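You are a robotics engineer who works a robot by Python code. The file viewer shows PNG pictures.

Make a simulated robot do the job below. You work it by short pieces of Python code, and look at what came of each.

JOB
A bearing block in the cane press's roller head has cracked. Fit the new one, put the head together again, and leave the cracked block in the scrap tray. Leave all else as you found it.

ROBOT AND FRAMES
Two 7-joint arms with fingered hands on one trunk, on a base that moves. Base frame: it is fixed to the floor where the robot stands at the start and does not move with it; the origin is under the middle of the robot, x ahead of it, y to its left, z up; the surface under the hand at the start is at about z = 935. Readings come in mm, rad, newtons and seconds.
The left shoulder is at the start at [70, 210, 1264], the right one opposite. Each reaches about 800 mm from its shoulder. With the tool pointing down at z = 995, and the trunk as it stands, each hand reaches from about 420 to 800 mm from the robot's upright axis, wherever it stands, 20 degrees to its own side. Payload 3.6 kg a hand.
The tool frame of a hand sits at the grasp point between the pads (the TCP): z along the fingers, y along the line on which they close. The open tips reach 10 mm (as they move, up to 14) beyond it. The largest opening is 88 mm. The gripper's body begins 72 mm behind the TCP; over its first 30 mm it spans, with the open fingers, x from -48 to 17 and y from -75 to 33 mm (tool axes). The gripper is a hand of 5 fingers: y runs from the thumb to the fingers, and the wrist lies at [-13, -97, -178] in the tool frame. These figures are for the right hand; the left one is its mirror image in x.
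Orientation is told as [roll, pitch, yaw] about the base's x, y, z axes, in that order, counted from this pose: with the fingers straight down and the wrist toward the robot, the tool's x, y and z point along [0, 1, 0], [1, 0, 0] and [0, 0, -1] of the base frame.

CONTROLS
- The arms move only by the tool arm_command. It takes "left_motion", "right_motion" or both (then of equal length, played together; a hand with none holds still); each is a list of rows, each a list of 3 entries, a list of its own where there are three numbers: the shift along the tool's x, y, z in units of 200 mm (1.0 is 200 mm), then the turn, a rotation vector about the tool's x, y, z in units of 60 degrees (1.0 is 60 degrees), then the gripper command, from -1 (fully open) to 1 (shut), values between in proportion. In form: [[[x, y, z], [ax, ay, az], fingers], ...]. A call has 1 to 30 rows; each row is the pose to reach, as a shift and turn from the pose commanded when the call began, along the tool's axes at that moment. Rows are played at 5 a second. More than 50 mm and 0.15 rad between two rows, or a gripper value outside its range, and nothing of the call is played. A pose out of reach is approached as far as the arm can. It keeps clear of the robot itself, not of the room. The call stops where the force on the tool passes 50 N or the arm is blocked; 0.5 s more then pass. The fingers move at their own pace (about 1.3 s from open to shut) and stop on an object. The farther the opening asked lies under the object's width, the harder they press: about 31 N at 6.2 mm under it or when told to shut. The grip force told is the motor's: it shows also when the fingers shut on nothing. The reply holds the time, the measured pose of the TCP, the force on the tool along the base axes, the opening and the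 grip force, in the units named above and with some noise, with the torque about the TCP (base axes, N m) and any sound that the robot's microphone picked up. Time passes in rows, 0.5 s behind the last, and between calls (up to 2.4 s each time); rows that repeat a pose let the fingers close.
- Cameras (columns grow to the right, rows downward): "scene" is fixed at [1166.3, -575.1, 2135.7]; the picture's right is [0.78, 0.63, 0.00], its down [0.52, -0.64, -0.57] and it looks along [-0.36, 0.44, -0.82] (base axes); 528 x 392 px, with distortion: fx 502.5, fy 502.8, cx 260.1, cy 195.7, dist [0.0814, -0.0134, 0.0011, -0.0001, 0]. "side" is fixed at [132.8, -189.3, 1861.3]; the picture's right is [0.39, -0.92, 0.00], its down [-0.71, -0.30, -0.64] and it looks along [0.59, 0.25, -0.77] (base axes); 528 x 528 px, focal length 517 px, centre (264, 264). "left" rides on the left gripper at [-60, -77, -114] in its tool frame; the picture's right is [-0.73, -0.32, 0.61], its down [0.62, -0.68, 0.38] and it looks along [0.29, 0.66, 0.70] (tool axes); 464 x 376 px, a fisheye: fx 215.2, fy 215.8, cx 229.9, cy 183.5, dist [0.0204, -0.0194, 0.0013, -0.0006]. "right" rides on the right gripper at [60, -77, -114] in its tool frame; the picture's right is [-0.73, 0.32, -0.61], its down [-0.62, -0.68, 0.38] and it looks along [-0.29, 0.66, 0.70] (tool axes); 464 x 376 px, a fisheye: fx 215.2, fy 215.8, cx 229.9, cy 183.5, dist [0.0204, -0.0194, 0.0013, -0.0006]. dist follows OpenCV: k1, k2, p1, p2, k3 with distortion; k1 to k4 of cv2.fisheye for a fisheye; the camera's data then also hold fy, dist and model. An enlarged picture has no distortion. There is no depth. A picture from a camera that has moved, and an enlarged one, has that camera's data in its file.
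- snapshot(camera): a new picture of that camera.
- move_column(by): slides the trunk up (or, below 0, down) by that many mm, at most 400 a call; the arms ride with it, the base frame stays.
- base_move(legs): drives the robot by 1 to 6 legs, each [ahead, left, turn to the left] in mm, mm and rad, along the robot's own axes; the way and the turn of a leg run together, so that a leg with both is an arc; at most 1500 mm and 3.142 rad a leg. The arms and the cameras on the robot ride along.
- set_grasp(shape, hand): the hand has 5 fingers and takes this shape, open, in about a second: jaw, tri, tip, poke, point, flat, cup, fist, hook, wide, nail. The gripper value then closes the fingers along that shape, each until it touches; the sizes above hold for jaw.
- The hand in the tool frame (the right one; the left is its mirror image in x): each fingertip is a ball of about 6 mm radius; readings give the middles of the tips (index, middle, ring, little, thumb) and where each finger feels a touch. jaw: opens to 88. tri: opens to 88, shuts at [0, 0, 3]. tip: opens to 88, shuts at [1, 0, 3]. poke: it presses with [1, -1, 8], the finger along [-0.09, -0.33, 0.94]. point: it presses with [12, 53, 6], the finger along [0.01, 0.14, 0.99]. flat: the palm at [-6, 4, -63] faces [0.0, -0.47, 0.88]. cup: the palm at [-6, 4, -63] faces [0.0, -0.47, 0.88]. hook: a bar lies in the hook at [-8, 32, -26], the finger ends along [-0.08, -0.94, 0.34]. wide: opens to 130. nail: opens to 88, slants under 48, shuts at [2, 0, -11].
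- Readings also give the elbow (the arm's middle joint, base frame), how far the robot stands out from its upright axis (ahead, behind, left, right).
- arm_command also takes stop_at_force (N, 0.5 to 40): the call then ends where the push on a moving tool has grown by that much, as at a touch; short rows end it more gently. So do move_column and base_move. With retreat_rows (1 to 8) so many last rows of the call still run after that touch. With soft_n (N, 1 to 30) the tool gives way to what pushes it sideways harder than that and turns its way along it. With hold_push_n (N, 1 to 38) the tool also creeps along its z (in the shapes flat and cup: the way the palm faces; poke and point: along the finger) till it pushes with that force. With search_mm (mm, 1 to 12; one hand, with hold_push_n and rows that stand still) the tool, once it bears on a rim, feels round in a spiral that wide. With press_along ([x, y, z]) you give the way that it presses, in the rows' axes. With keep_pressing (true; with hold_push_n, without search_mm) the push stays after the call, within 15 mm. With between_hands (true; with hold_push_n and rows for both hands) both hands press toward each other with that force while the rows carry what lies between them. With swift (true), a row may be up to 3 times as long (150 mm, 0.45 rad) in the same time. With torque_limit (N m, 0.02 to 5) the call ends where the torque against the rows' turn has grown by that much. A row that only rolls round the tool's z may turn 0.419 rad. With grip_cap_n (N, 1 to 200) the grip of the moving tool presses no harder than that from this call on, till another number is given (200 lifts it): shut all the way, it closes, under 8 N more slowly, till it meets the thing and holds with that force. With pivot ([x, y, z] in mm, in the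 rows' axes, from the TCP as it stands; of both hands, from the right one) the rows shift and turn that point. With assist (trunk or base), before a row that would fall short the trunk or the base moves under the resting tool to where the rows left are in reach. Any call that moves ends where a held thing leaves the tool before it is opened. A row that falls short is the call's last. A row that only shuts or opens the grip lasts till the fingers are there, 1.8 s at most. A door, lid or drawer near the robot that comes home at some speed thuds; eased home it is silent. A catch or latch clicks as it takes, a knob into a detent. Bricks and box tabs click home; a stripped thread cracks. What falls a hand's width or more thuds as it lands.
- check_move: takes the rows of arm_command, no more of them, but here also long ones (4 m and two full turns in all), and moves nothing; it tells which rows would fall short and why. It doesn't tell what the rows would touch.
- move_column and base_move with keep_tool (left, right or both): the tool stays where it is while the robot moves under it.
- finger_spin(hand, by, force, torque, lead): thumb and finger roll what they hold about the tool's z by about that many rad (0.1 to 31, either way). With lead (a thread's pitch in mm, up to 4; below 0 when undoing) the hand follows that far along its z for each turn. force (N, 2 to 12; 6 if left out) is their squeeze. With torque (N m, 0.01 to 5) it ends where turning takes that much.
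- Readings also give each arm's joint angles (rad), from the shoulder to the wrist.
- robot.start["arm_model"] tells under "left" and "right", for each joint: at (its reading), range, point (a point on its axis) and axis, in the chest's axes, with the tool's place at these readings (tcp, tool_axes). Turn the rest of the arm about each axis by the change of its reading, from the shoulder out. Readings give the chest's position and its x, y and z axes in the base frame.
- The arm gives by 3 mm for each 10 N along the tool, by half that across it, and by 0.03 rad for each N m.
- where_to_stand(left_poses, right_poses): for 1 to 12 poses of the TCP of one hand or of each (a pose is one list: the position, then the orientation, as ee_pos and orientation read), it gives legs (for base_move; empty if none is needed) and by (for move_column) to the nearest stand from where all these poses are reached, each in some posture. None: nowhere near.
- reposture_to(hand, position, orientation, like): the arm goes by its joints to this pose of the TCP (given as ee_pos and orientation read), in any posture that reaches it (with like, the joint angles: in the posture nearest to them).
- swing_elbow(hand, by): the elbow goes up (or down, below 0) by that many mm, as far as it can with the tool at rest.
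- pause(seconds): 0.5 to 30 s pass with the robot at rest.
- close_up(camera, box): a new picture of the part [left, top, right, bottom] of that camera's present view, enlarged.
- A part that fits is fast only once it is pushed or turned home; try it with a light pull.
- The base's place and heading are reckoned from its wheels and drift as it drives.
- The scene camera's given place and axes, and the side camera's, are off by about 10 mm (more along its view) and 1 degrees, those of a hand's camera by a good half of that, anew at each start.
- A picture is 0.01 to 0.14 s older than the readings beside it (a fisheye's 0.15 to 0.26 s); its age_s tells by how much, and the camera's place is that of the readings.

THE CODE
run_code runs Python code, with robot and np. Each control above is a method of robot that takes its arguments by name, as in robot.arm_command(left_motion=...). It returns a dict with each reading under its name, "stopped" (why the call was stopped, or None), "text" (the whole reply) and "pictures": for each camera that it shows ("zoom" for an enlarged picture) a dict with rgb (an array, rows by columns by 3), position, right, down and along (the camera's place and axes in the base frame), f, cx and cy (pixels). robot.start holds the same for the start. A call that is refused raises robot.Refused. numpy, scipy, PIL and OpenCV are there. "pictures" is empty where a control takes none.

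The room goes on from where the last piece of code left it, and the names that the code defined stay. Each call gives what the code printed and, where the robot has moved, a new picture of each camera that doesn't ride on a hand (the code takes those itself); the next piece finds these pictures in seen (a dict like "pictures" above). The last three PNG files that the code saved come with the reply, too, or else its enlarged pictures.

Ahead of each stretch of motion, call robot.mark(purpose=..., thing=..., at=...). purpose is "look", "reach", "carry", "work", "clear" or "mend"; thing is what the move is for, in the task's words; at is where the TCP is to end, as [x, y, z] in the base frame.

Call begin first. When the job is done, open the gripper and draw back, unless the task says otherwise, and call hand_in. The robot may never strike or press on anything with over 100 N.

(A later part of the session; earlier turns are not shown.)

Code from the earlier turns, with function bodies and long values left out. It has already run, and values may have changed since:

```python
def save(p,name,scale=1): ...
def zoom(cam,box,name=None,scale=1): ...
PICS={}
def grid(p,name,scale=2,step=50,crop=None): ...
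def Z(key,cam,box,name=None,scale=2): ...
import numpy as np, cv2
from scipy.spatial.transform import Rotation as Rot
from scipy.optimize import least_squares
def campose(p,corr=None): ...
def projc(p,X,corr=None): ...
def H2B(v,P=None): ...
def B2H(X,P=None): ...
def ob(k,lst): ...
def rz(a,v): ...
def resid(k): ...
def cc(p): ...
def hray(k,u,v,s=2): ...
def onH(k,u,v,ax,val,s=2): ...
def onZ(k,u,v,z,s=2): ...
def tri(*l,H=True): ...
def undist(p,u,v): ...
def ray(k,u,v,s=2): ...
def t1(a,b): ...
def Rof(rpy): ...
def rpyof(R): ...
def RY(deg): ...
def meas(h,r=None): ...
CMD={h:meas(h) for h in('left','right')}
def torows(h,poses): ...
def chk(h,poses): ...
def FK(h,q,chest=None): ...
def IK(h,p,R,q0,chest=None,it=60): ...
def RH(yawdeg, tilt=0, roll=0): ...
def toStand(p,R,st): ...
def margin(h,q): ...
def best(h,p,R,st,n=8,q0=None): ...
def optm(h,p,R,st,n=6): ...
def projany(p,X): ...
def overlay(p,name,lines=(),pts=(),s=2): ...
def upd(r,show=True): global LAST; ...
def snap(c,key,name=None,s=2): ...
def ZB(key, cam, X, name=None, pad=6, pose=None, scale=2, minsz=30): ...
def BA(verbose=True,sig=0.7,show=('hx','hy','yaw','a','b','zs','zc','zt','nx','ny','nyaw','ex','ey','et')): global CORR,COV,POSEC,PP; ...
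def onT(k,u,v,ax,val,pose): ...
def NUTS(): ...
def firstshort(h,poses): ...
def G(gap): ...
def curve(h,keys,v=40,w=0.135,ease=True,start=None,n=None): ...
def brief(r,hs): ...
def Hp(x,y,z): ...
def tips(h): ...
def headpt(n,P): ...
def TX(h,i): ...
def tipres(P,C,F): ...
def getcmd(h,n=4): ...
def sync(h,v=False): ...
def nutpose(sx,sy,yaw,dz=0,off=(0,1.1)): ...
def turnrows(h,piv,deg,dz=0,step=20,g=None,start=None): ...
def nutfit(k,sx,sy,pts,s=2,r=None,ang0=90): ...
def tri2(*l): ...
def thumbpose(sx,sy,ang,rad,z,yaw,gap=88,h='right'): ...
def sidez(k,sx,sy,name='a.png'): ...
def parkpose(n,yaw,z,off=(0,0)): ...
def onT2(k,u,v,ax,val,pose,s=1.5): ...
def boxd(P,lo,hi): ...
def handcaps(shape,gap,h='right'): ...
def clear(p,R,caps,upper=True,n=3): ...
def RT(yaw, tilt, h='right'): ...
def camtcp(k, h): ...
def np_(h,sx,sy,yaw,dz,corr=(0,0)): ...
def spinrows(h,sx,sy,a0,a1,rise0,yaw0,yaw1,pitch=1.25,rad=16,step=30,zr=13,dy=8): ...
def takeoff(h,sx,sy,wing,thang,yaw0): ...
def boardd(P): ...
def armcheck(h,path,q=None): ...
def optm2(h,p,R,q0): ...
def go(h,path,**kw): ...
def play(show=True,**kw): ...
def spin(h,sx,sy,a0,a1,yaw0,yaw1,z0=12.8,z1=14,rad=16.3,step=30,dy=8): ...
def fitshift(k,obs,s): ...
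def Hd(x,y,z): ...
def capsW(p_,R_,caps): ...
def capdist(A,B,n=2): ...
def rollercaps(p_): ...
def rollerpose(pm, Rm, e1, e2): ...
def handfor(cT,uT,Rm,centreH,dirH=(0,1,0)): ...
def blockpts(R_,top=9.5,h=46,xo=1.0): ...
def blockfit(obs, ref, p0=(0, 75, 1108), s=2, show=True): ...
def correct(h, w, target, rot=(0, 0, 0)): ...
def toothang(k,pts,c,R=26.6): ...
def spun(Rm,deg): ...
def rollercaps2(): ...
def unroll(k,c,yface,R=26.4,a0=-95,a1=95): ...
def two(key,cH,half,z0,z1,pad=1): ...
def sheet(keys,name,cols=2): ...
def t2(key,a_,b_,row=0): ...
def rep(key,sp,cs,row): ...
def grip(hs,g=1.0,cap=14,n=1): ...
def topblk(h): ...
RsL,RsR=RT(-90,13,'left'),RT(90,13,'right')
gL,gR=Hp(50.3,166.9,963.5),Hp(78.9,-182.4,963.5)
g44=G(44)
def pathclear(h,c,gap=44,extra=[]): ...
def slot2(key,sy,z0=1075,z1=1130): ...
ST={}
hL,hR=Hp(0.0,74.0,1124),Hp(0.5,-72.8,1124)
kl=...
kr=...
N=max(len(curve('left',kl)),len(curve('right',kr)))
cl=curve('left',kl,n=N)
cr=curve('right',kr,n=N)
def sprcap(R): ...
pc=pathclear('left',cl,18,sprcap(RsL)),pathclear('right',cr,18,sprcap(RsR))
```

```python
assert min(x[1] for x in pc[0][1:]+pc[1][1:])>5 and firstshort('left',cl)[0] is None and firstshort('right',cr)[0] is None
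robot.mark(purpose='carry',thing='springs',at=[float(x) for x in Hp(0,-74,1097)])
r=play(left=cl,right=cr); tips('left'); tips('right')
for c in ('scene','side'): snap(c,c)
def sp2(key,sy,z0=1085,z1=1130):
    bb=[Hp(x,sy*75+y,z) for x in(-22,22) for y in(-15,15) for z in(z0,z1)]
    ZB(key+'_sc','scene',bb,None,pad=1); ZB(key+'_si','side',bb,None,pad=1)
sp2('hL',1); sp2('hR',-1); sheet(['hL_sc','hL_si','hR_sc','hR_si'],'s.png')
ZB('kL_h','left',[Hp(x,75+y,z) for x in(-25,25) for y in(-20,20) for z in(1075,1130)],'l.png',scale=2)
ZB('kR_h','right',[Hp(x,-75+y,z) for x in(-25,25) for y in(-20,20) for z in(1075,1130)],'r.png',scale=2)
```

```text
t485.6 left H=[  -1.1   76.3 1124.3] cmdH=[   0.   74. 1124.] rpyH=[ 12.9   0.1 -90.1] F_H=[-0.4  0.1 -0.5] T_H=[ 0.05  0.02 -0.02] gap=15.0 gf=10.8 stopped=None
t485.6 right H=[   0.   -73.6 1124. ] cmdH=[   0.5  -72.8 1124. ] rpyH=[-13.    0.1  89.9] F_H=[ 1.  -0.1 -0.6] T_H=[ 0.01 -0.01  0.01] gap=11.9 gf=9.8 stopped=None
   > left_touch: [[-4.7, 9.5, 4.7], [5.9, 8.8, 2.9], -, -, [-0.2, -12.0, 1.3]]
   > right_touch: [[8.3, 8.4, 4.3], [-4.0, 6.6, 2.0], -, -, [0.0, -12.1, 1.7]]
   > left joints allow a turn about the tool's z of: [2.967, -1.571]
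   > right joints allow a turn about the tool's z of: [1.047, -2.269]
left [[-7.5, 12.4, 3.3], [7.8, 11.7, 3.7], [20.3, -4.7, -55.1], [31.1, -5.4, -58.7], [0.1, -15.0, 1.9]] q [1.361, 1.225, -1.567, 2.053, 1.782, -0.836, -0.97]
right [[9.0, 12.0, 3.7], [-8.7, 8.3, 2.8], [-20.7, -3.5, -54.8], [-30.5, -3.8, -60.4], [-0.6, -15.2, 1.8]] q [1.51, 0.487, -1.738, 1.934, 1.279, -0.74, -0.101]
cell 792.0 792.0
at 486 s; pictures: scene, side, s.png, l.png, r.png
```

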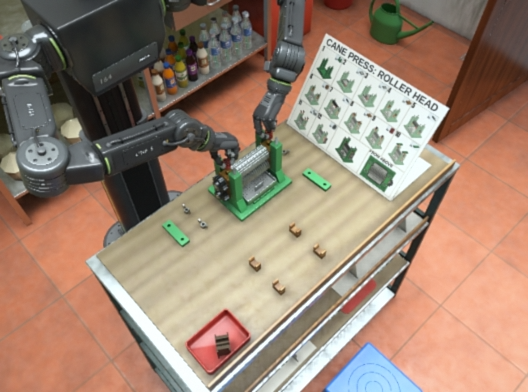

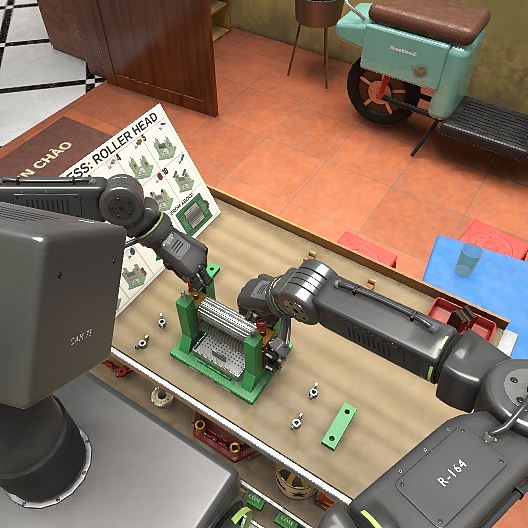

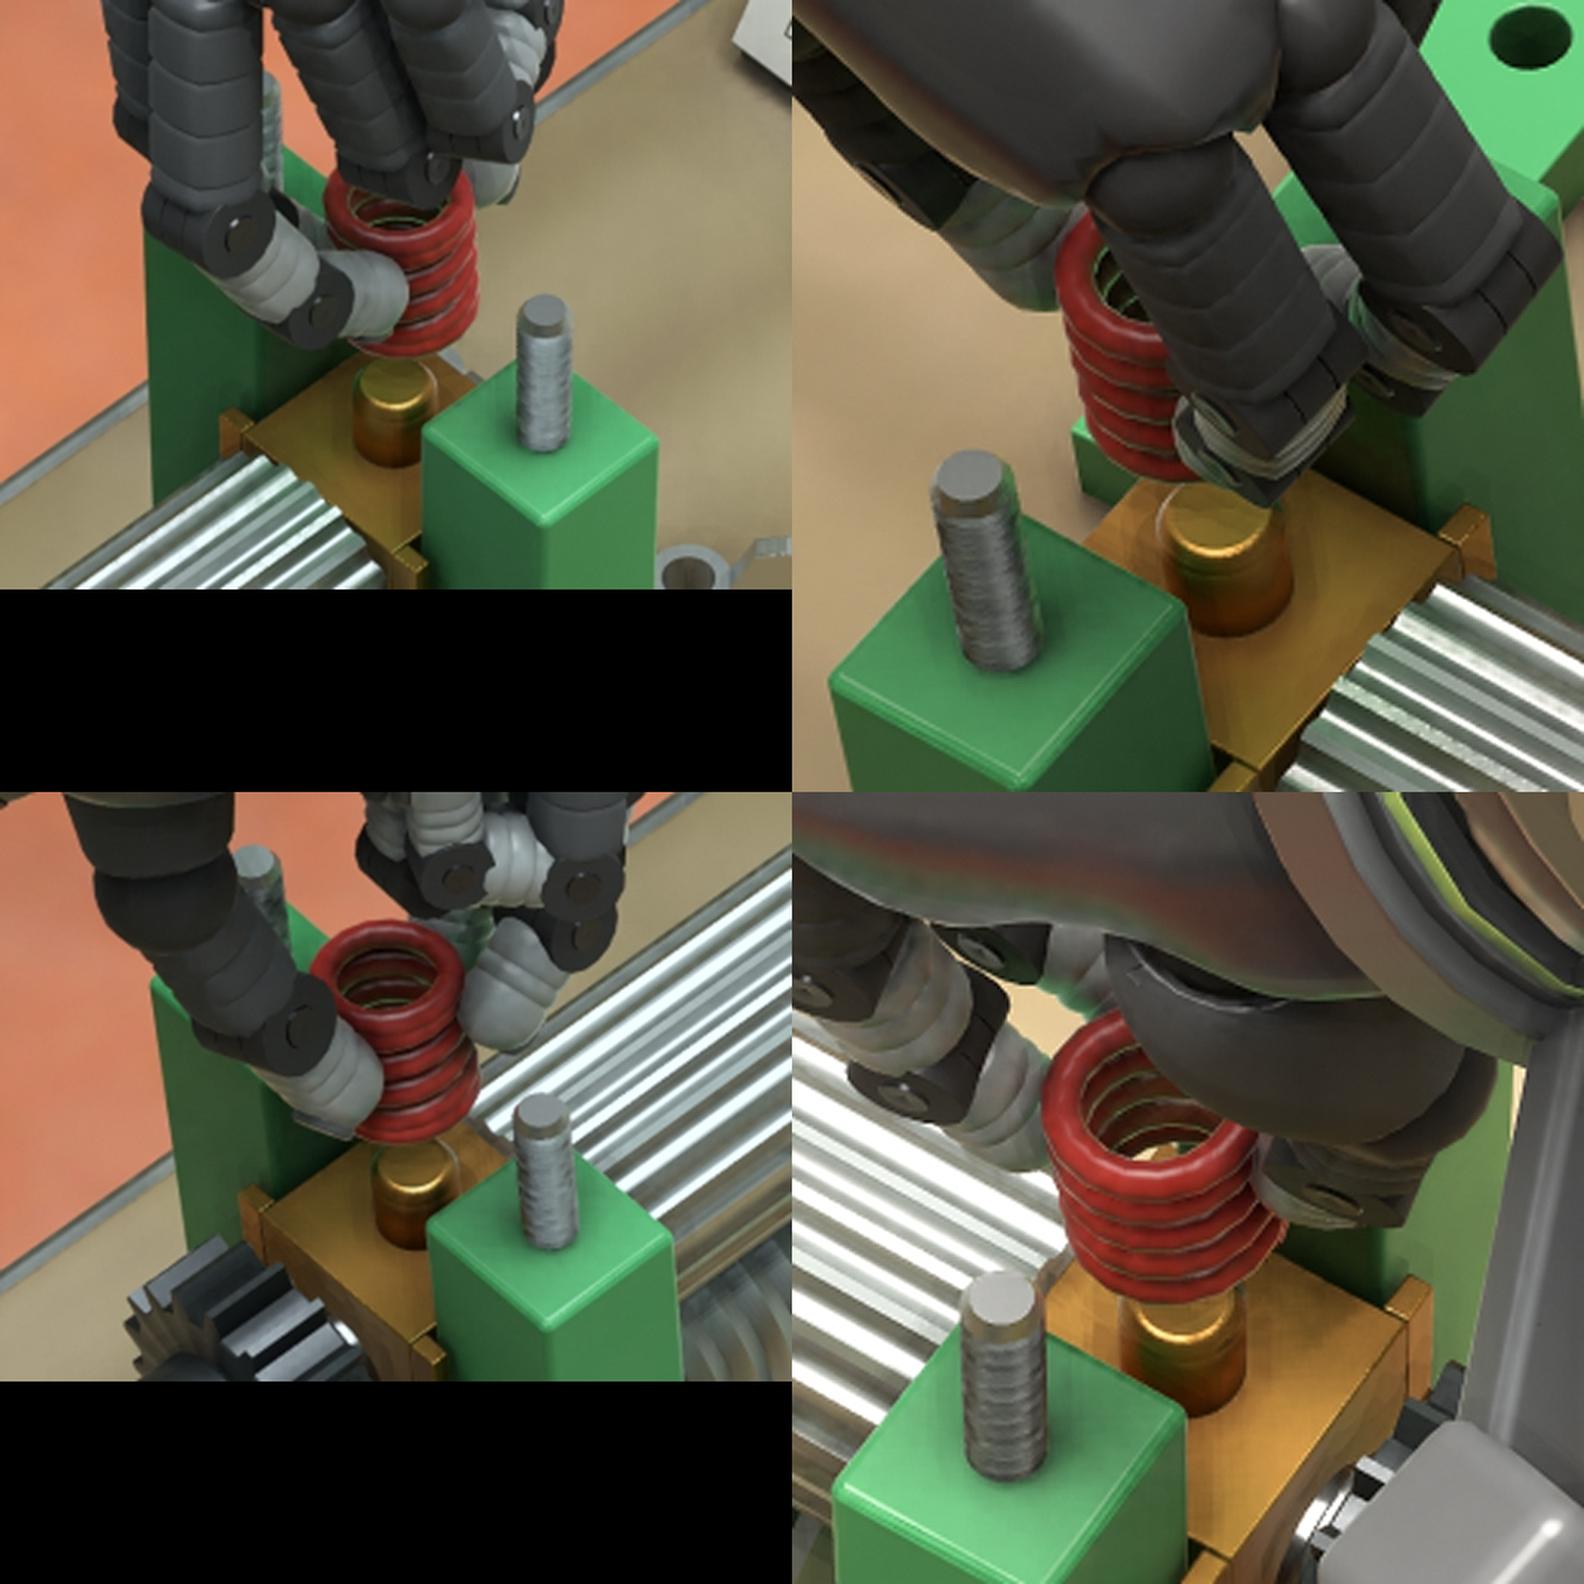

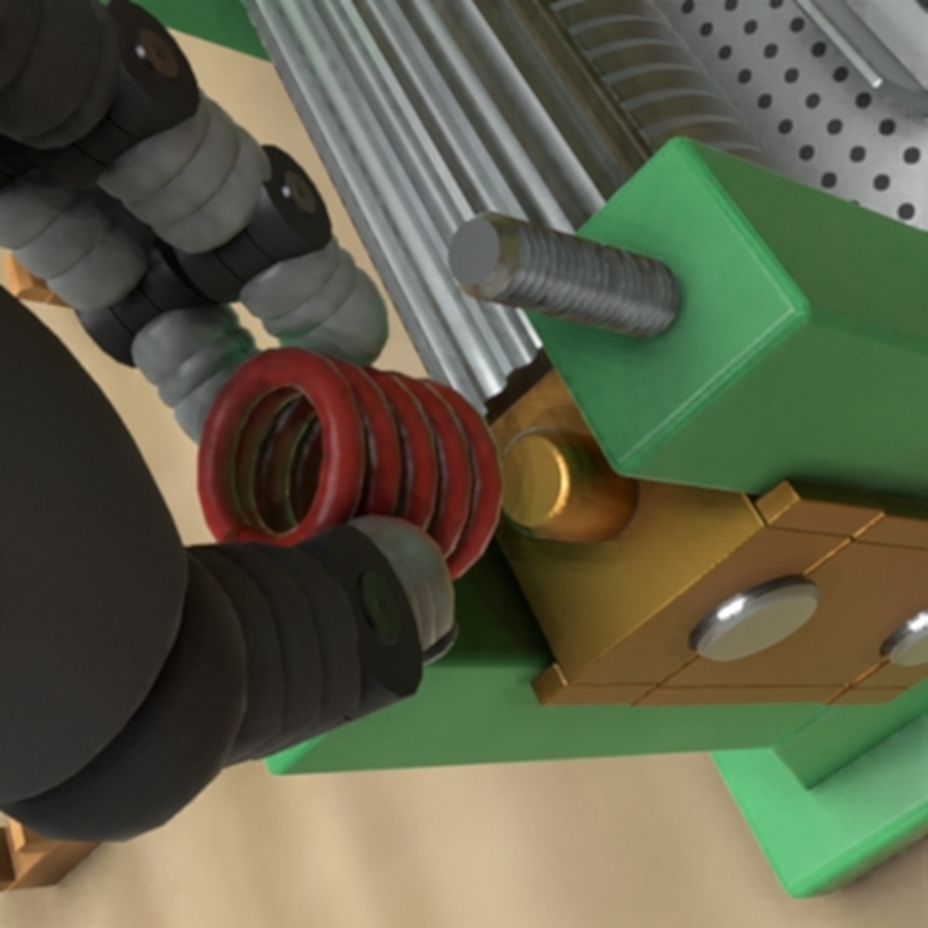

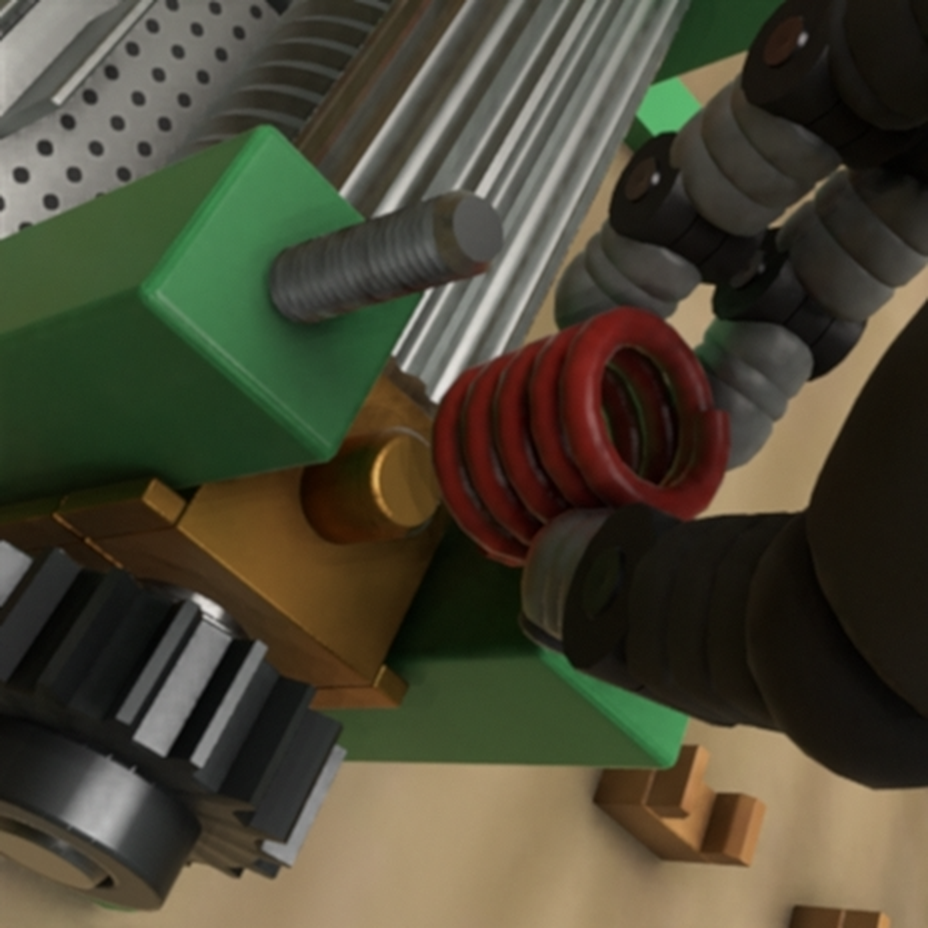

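```python
from scipy.spatial import ConvexHull
tt=np.linspace(0,2*np.pi,40,endpoint=False); ph=np.linspace(-np.pi/2,np.pi/2,7)
def torus(R_,r_,z): return np.array([[(R_+r_*np.cos(f))*np.cos(t),(R_+r_*np.cos(f))*np.sin(t),z+r_*np.sin(f)] for t in tt for f in ph])
def Hps(X): return np.array([Hp(0,0,0)])+np.asarray(X)@np.array([Hd(1,0,0),Hd(0,1,0),Hd(0,0,1)])
def silfit(obs,p0,model,fixrot=False,prior=0.05):
    def res(w):
        M=Hps(w[:3]+model@Rot.from_rotvec(np.radians([w[3],w[4],0])).as_matrix().T); o=[]
        for k,s,P_ in obs:
            uv=projany(PICS[k],M)*s; E=ConvexHull(uv).equations
            o+=list((np.array(P_,float)@E[:,:2].T+E[:,2]).max(1))
        return np.array(o+[w[3]*prior,w[4]*prior])
    so=least_squares(res,list(p0)+[0,0],loss='soft_l1',f_scale=2,diff_step=None,x_scale=1); print(so.x.round(2),so.fun.round(0)); return so.x
SPR=np.vstack([torus(8.85,1.85,2.3),torus(8.85,1.85,22.7)])
sh=lambda P_,dx,dy:[(u-dx,v-dy) for u,v in P_]
oL=[('hL_sc',1.5,[(325,205),(385,356),(410,357),(440,349),(465,332),(478,305),(477,260),(474,205),(333,178)]),
('hL_si',1.5,sh([(1056,270),(1064,335),(1073,372),(1086,415),(1110,453),(1145,476),(1175,482),(1065,238),(1082,213)],792,0))]
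oR=[('hR_sc',1.5,sh([(385,920),(340,933),(313,965),(440,935),(465,980),(479,1075),(470,1112),(440,1136),(400,1143),(362,1137)],0,792)),
('hR_si',1.5,sh([(1043,1100),(1060,1050),(1110,1013),(1055,1180),(1070,1235),(1100,1278),(1170,1303),(1240,1285),(1282,1240)],792,792))]
sL=silfit(oL,(0,75,1103),SPR); sR=silfit(oR,(0,-75,1103),SPR)
print(t2('hL',(394,382),(1217,517)),t2('hR',(413,1165),(1182,1305),1))
```

```text
[   1.72   76.41 1104.27    1.45   -3.69] [-1.  2.  2.  0. -1. -3. -3. -1. -3.  0.  4.  3.  1. -1. -2. -3. -0. -1.  0. -0.]
[   0.47  -74.02 1103.03   -0.71   -8.89] [ 0.  1. -3. -2.  1. -5. -1.  2. -0.  0. -0.  1. -3.  1.  0. -0. -3. -1.  1. -0. -0.]
(array([   0.15,   75.05, 1088.54]), [0.14, 0.14]) (array([   0.01,  -74.39, 1087.84]), [0.03, 0.03])
at 486 s; pictures: none, as the robot has not moved
```

```python
eL=hL+Hd(-1.3,-1.25,0); eR=hR+Hd(-0.1,-0.3,0)
kl=[(eL+[0,0,-11],None,1.0,6),(eL+Hd(0.2,0,-27),None,1.0,4)]
kr=[(eR+[0,0,-10],None,1.0,6),(eR+Hd(0.6,0,-25.7),None,1.0,4)]
cl=curve('left',kl); cr=curve('right',kr,n=len(cl))
print(pathclear('left',cl,18)[-1],pathclear('right',cr,18)[-1],clear(cr[-1][0],RsR,handcaps('tri',34,'right')))
r=play(left=cl,right=cr,stop_at_force=3); tips('left'); tips('right')
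for c in ('scene','side'): snap(c,c)
sp2('hL',1,1070,1115); sp2('hR',-1,1070,1115); sheet(['hL_sc','hL_si','hR_sc','hR_si'],'s.png')
ZB('kL_h','left',[Hp(x,75+y,z) for x in(-25,25) for y in(-20,20) for z in(1065,1120)],'l.png',scale=1.5)
ZB('kR_h','right',[Hp(x,-75+y,z) for x in(-25,25) for y in(-20,20) for z in(1065,1120)],'r.png',scale=1.5)
```

```text
('little-stud', 3.8) ('mid-post', 2.5) [('thumb-gear', 3.7), ('little-stud', 4.2), ('ring-stud', 4.7)]
t487.7 left H=[   0.3   72.8 1096.6] cmdH=[  -1.1   72.8 1097. ] rpyH=[ 12.9   0.1 -90.1] F_H=[0.5 0.4 0.7] T_H=[ 0.01  0.03 -0.01] gap=14.5 gf=10.3 stopped=None
t487.7 right H=[   1.4  -73.8 1098.5] cmdH=[   1.   -73.1 1098.3] rpyH=[-13.   -0.1  89.9] F_H=[1.3 0.6 1.3] T_H=[-0.01 -0.   -0.03] gap=12.0 gf=9.7 stopped=None
   > left_touch: [[-4.0, 8.2, 3.7], [6.0, 9.1, 2.6], -, -, [1.1, -12.3, 1.4]]
   > right_touch: [[8.3, 9.1, 3.9], [-3.7, 5.9, 2.7], -, -, [0.8, -11.1, 2.7]]
   > left joints allow a turn about the tool's z of: [3.142, -1.745]
   > right joints allow a turn about the tool's z of: [1.047, -2.269]
left [[-7.2, 11.3, 4.6], [7.8, 11.7, 3.7], [22.0, -4.3, -55.3], [31.1, -5.4, -58.7], [0.9, -16.0, 1.7]] q [1.396, 1.203, -1.693, 2.025, 1.777, -0.752, -1.004]
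right [[9.0, 12.0, 3.7], [-7.1, 9.0, 3.2], [-20.7, -3.5, -54.8], [-30.5, -3.8, -60.4], [0.1, -15.0, 1.6]] q [1.487, 0.476, -1.792, 1.908, 1.236, -0.686, -0.094]
cell 792.0 792.0
at 488 s; pictures: scene, side, s.png, l.png, r.png
```

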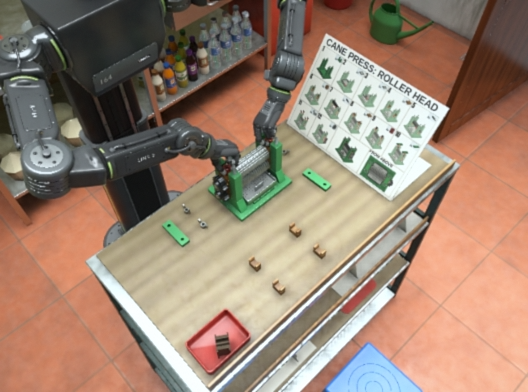

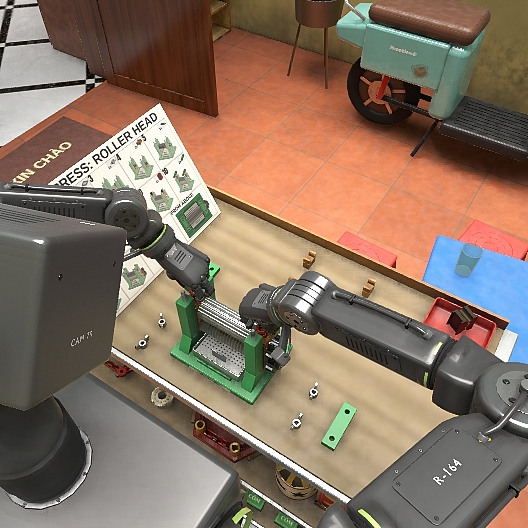

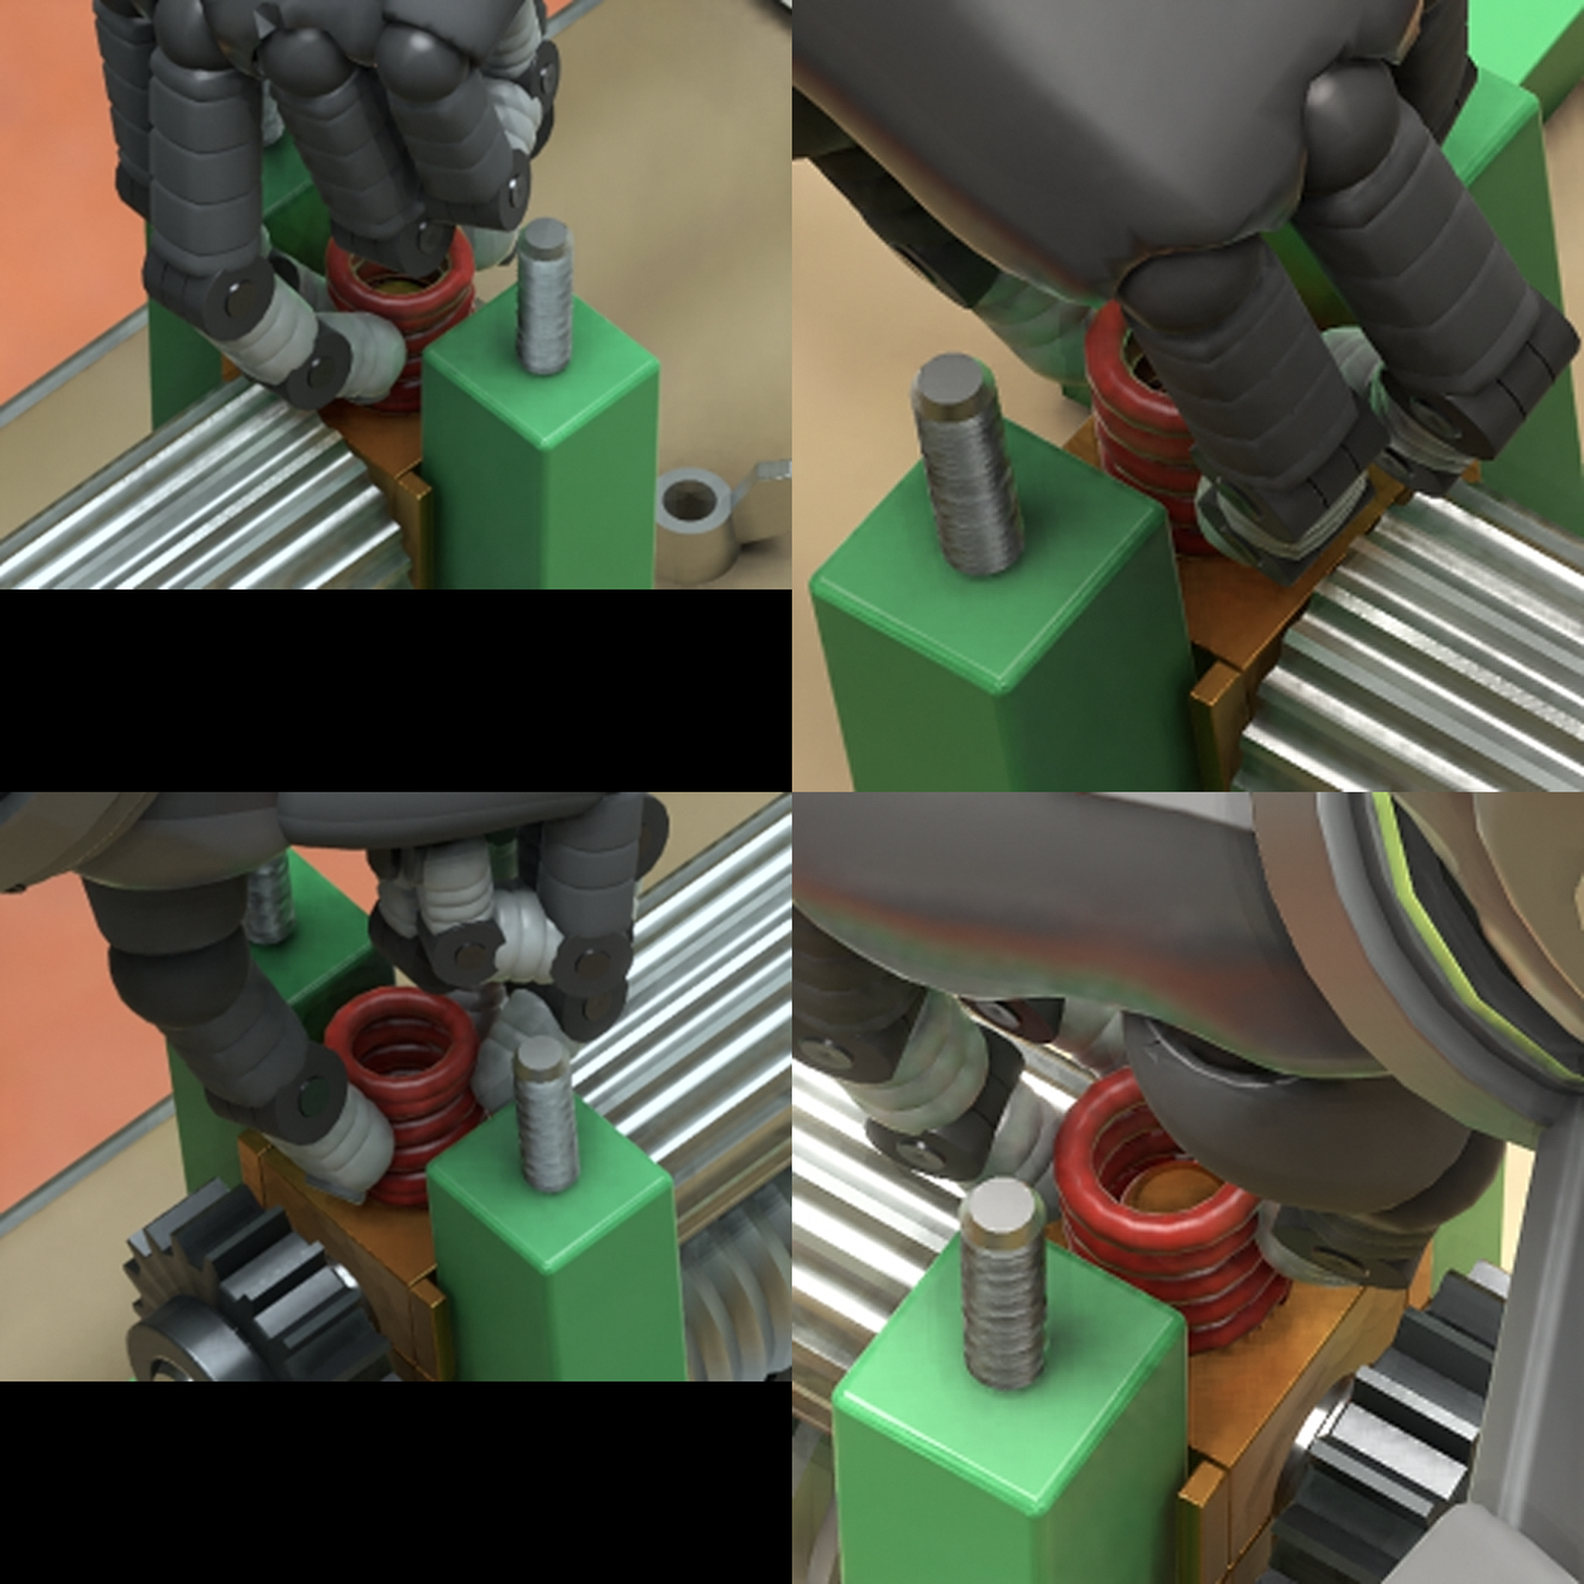

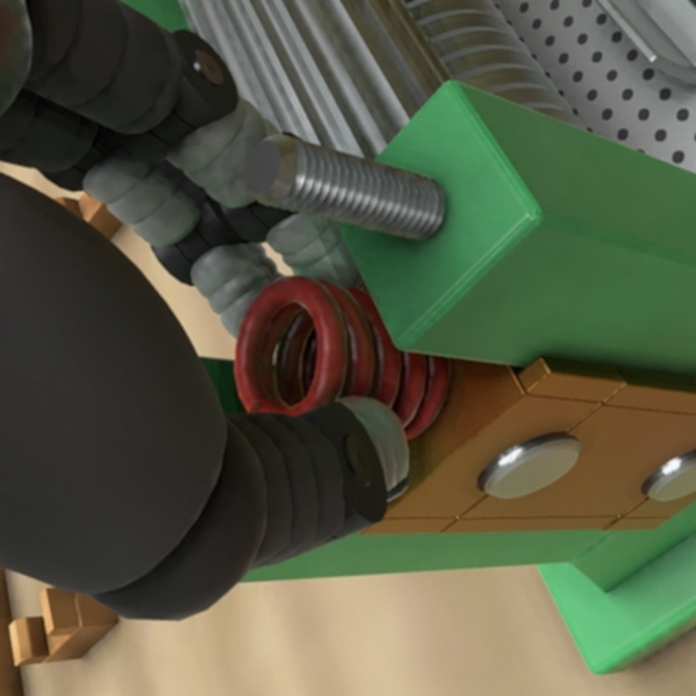

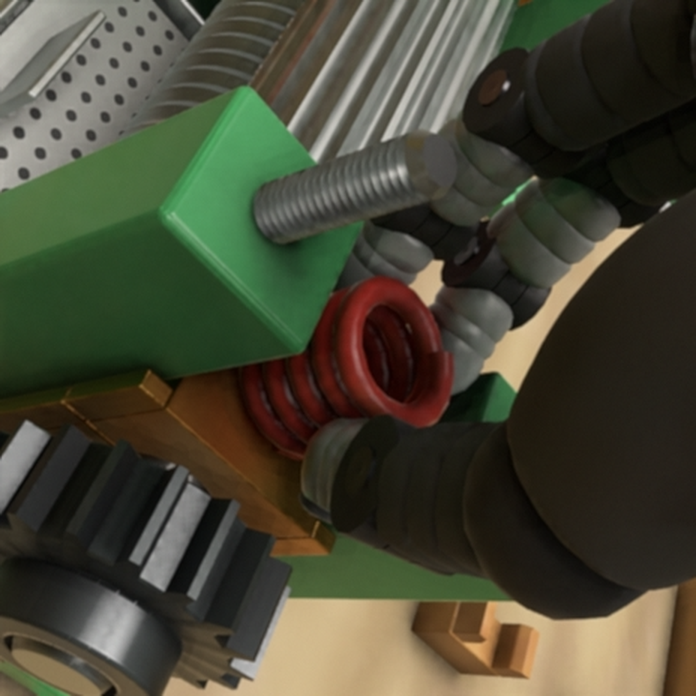

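```python
def cap2(key,cx,cy,z0=943,z1=955):
    bb=[Hp(cx+x,cy+y,z) for x in(-50,50) for y in(-17,17) for z in(z0,z1)]
    ZB(key+'_sc','scene',bb,None,pad=1); ZB(key+'_si','side',bb,None,pad=1)
cap2('cL',115,160); cap2('cR',-22,-255); sheet(['cL_sc','cL_si','cR_sc','cR_si'],'s.png')
```

```text
cell 792.0 792.0
at 488 s; pictures: s.png
```

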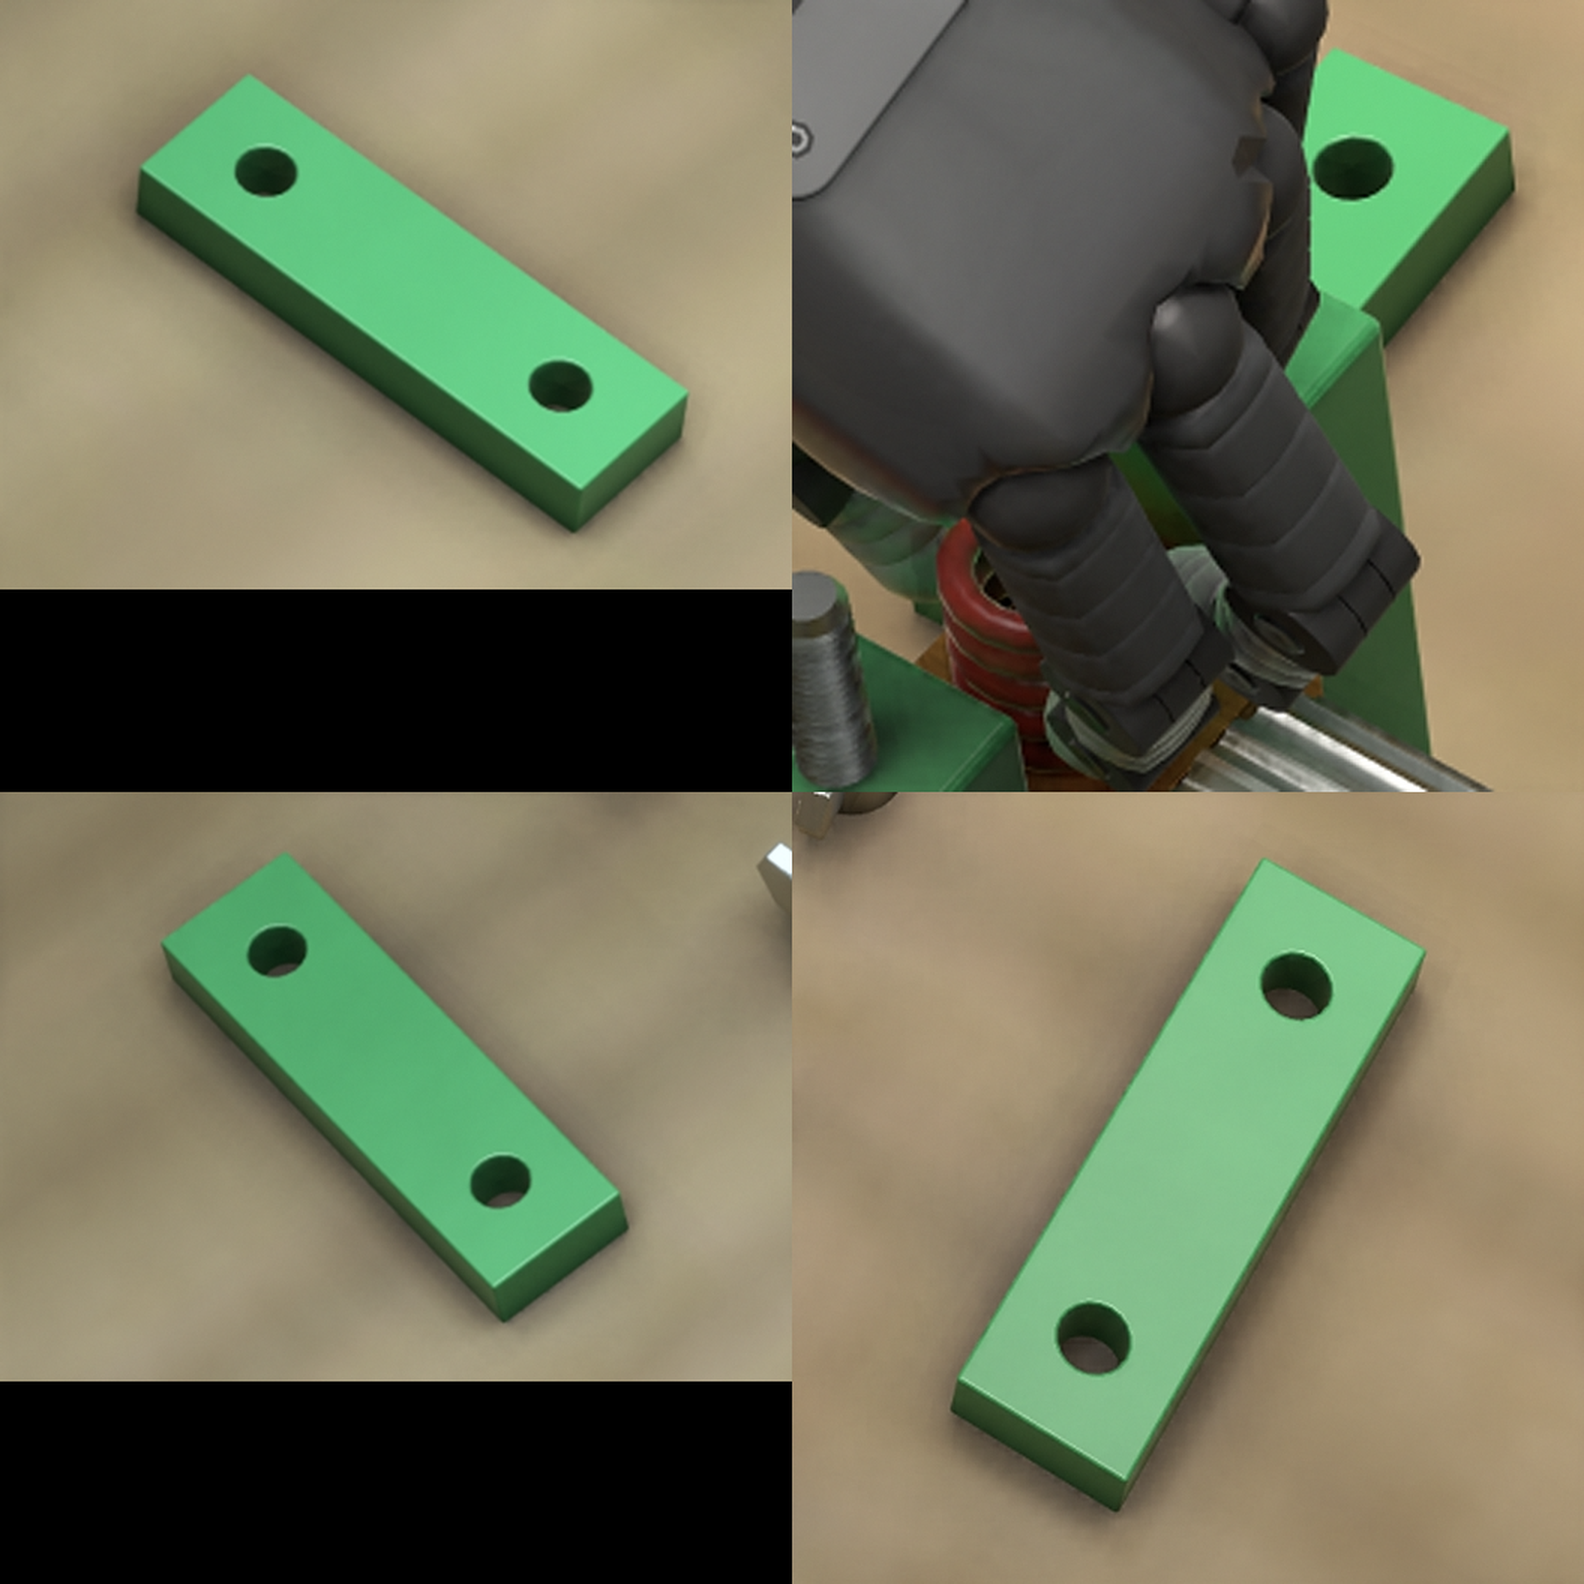

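```python
print(t2('cR',(277,951),(1093,1338),1),t2('cR',(500,1181),(1296,986),1))
print(t2('cL',(560,386),(1353,168)))
zL=t2('cL',(560,386),(1353,168))[0][2]
print(onH('cL_sc',266,171,'z',zL,1.5),onH('cL_sc',560,386,'z',zL,1.5))
print([onH('cL_sc',u,v,'z',zL,1.5).round(1) for u,v in[(141,168),(249,74),(688,393),(581,488)]])
print([t2('cR',a_,b_,1)[0].round(1) for a_,b_ in[((162,944),(1128,1479)),((286,852),(959,1378)),((619,1191),(1263,858)),((497,1287),(1426,951))]])
```

```text
(array([ -51.48, -254.53,  954.55]), [0.05, 0.05]) (array([   8.46, -254.78,  954.54]), [0.0, 0.0])
(array([148.11, 160.1 , 955.13]), [0.24, 0.24])
[ 88.26 157.49 955.13] [148.16 159.82 955.13]
[array([ 74.4, 143.8, 955.1]), array([ 73.1, 169.5, 955.1]), array([162.5, 173. , 955.1]), array([163.5, 147.9, 955.1])]
[array([ -65.8, -267.4,  954.2]), array([ -66.1, -241.8,  954.4]), array([  23.1, -242. ,  954.5]), array([  23.4, -267.4,  954. ])]
at 488 s; pictures: none, as the robot has not moved
```

```python
RcL,RcR=RH(-90+2.2),RH(90-0.2)
gL,gR=Hp(117.4,157.3,954.5),Hp(-23.6,-255.2,954.5)
g33=G(33)
pL0,pR0=CMD['left'][0],CMD['right'][0]
st_l=(pL0,RsL,g33); st_r=(pR0,RsR,g33)
kl=[(pL0+[0,0,26],None,g33,20),(Hp(6,86,1152),RT(-90,10,'left'),g44),(Hp(85,140,1130),RcL,g44),(gL+[0,0,75],RcL,g44),(gL+[0,0,14],RcL,g44,30),(gL,RcL,g44,10)]
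kr=[(pR0+[0,0,26],None,g33,20),(Hp(0,-90,1152),RT(90,10),g44),(Hp(-14,-205,1125),RcR,g44),(gR+[0,0,75],RcR,g44),(gR+[0,0,14],RcR,g44,30),(gR,RcR,g44,10)]
N=max(len(curve('left',kl,start=st_l)),len(curve('right',kr,start=st_r)))
cl=curve('left',kl,n=N,start=st_l); cr=curve('right',kr,n=N,start=st_r)
pc=pathclear('left',cl),pathclear('right',cr); print(N,pc)
print(armcheck('left',cl),armcheck('right',cr)); print(firstshort('left',cl),firstshort('right',cr))
```

```text
13 ([('ring-stud', 8.9), ('index-post', 20.6), ('mid-stud', 22.3), ('index-stud', 9.7), ('index-stud', 34.3), ('index-post', 47.5), ('index2-post', 56.4), ('index2-post', 65.2), ('index-base', 64.9), ('index-table', 35.1), ('index-table', 14.6), ('index-table', 3.8), ('index-table', 1.5)], [('ring-stud', 8.4), ('index-post', 23.3), ('index-stud', 22.7), ('index-stud', 29.6), ('mid-gear', 52.7), ('mid-gear', 66.9), ('mid-gear', 78.9), ('mid-gear', 92.0), ('index-table', 71.2), ('index-table', 38.9), ('index-table', 15.5), ('index-table', 4.0), ('index-table', 1.5)])
board 52 cam 58 head 119 margin 0.24 err 0.000 board 493 cam 477 head 110 margin 0.55 err 0.001
(None, 'ok') (None, 'ok')
at 488 s; pictures: scene, side
```

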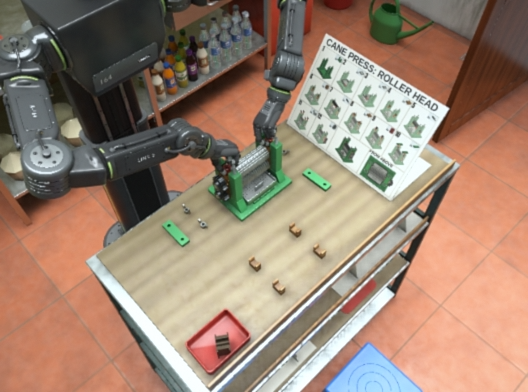

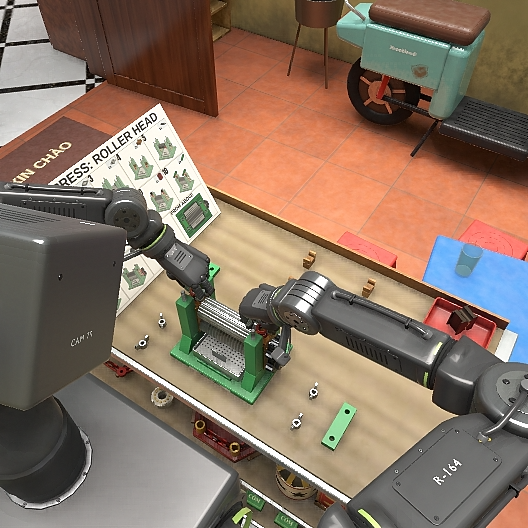

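```python
kl[1]=(Hp(4,88,1156),RT(-90,10,'left'),g44); kl[2]=(Hp(72,142,1140),RcL,g44)
N=max(len(curve('left',kl,start=st_l)),len(curve('right',kr,start=st_r)))+1
cl=curve('left',kl,n=N,start=st_l); cr=curve('right',kr,n=N,start=st_r)
pc=pathclear('left',cl),pathclear('right',cr); print(N,pc[0][:6])
assert min(x[1] for x in pc[0][:-3]+pc[1][:-3])>6
robot.mark(purpose='clear',thing='springs',at=[float(x) for x in pR0+[0,0,50]])
r=grip(['left','right'],g33,200)
robot.mark(purpose='reach',thing='cap bars',at=[float(x) for x in gR])
r=play(left=cl,right=cr)
for c in ('scene','side'): snap(c,c)
slot2('hL',1); slot2('hR',-1); sheet(['hL_sc','hL_si','hR_sc','hR_si'],'s.png')
ZB('kL_h','left',[Hp(118+x,159+y,z) for x in(-50,50) for y in(-30,30) for z in(943,965)],'l.png',scale=1.5)
ZB('kR_h','right',[Hp(-22+x,-255+y,z) for x in(-50,50) for y in(-30,30) for z in(943,965)],'r.png',scale=1.5)
tips('left');tips('right')
```

```text
14 [('ring-stud', 8.7), ('index-post', 19.4), ('mid-stud', 27.8), ('mid-stud', 16.9), ('index-stud', 26.3), ('index-post', 44.3)]
t489.3 left H=[   0.3   72.7 1096.3] cmdH=[  -1.1   72.8 1097. ] rpyH=[ 12.9   0.1 -90.1] F_H=[ 0.9 -0.1 -0.2] T_H=[ 0.02 -0.03  0.  ] gap=32.9 gf=0.0 stopped=None
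t489.3 right H=[   1.1  -73.9 1098.1] cmdH=[   1.   -73.1 1098.3] rpyH=[-13.    0.1  89.9] F_H=[ 0.   0.5 -0.1] T_H=[ 0.05 -0.04 -0.01] gap=33.8 gf=0.1 stopped=None
   > left_mean force: [-0.02, -0.14, 0.2]
   > right_mean force: [0.29, 0.03, 0.3]
   > left joints allow a turn about the tool's z of: [3.142, -1.745]
   > right joints allow a turn about the tool's z of: [1.047, -2.269]
t493.6 left H=[116.8 157.7 955.1] cmdH=[117.4 157.3 954.5] rpyH=[ -0.2   0.2 -88.1] F_H=[-0.4  0.4 -0.1] T_H=[-0.02 -0.    0.02] gap=43.0 gf=0.1 stopped=None
t493.6 right H=[ -24.3 -254.   954.3] cmdH=[ -23.6 -255.2  954.5] rpyH=[ 0.1 -0.1 89.6] F_H=[ 1.  -0.8  1.5] T_H=[0.01 0.   0.01] gap=44.0 gf=0.0 stopped=None
   > right_touch: [-, [-11.5, 27.1, 9.8], -, -, [2.6, -31.1, 9.9]]
   > left joints allow a turn about the tool's z of: [0.175, -0.698]
   > right joints allow a turn about the tool's z of: [0.175, -2.618]
cell 792.0 792.0
left [[-6.2, 26.5, 2.6], [7.1, 27.4, 3.8], [20.7, -5.9, -47.3], [29.9, -7.2, -51.7], [0.4, -28.8, 1.4]] q [1.131, 0.674, -1.574, 0.773, 2.239, -1.136, -1.735]
right [[7.1, 27.5, 2.1], [-6.7, 28.2, 3.3], [-21.3, -6.0, -46.7], [-29.9, -6.8, -52.1], [-0.9, -29.6, 2.4]] q [1.15, 0.867, -1.791, 1.728, 1.78, -0.621, -0.991]
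at 494 s; pictures: scene, side, s.png, l.png, r.png
```

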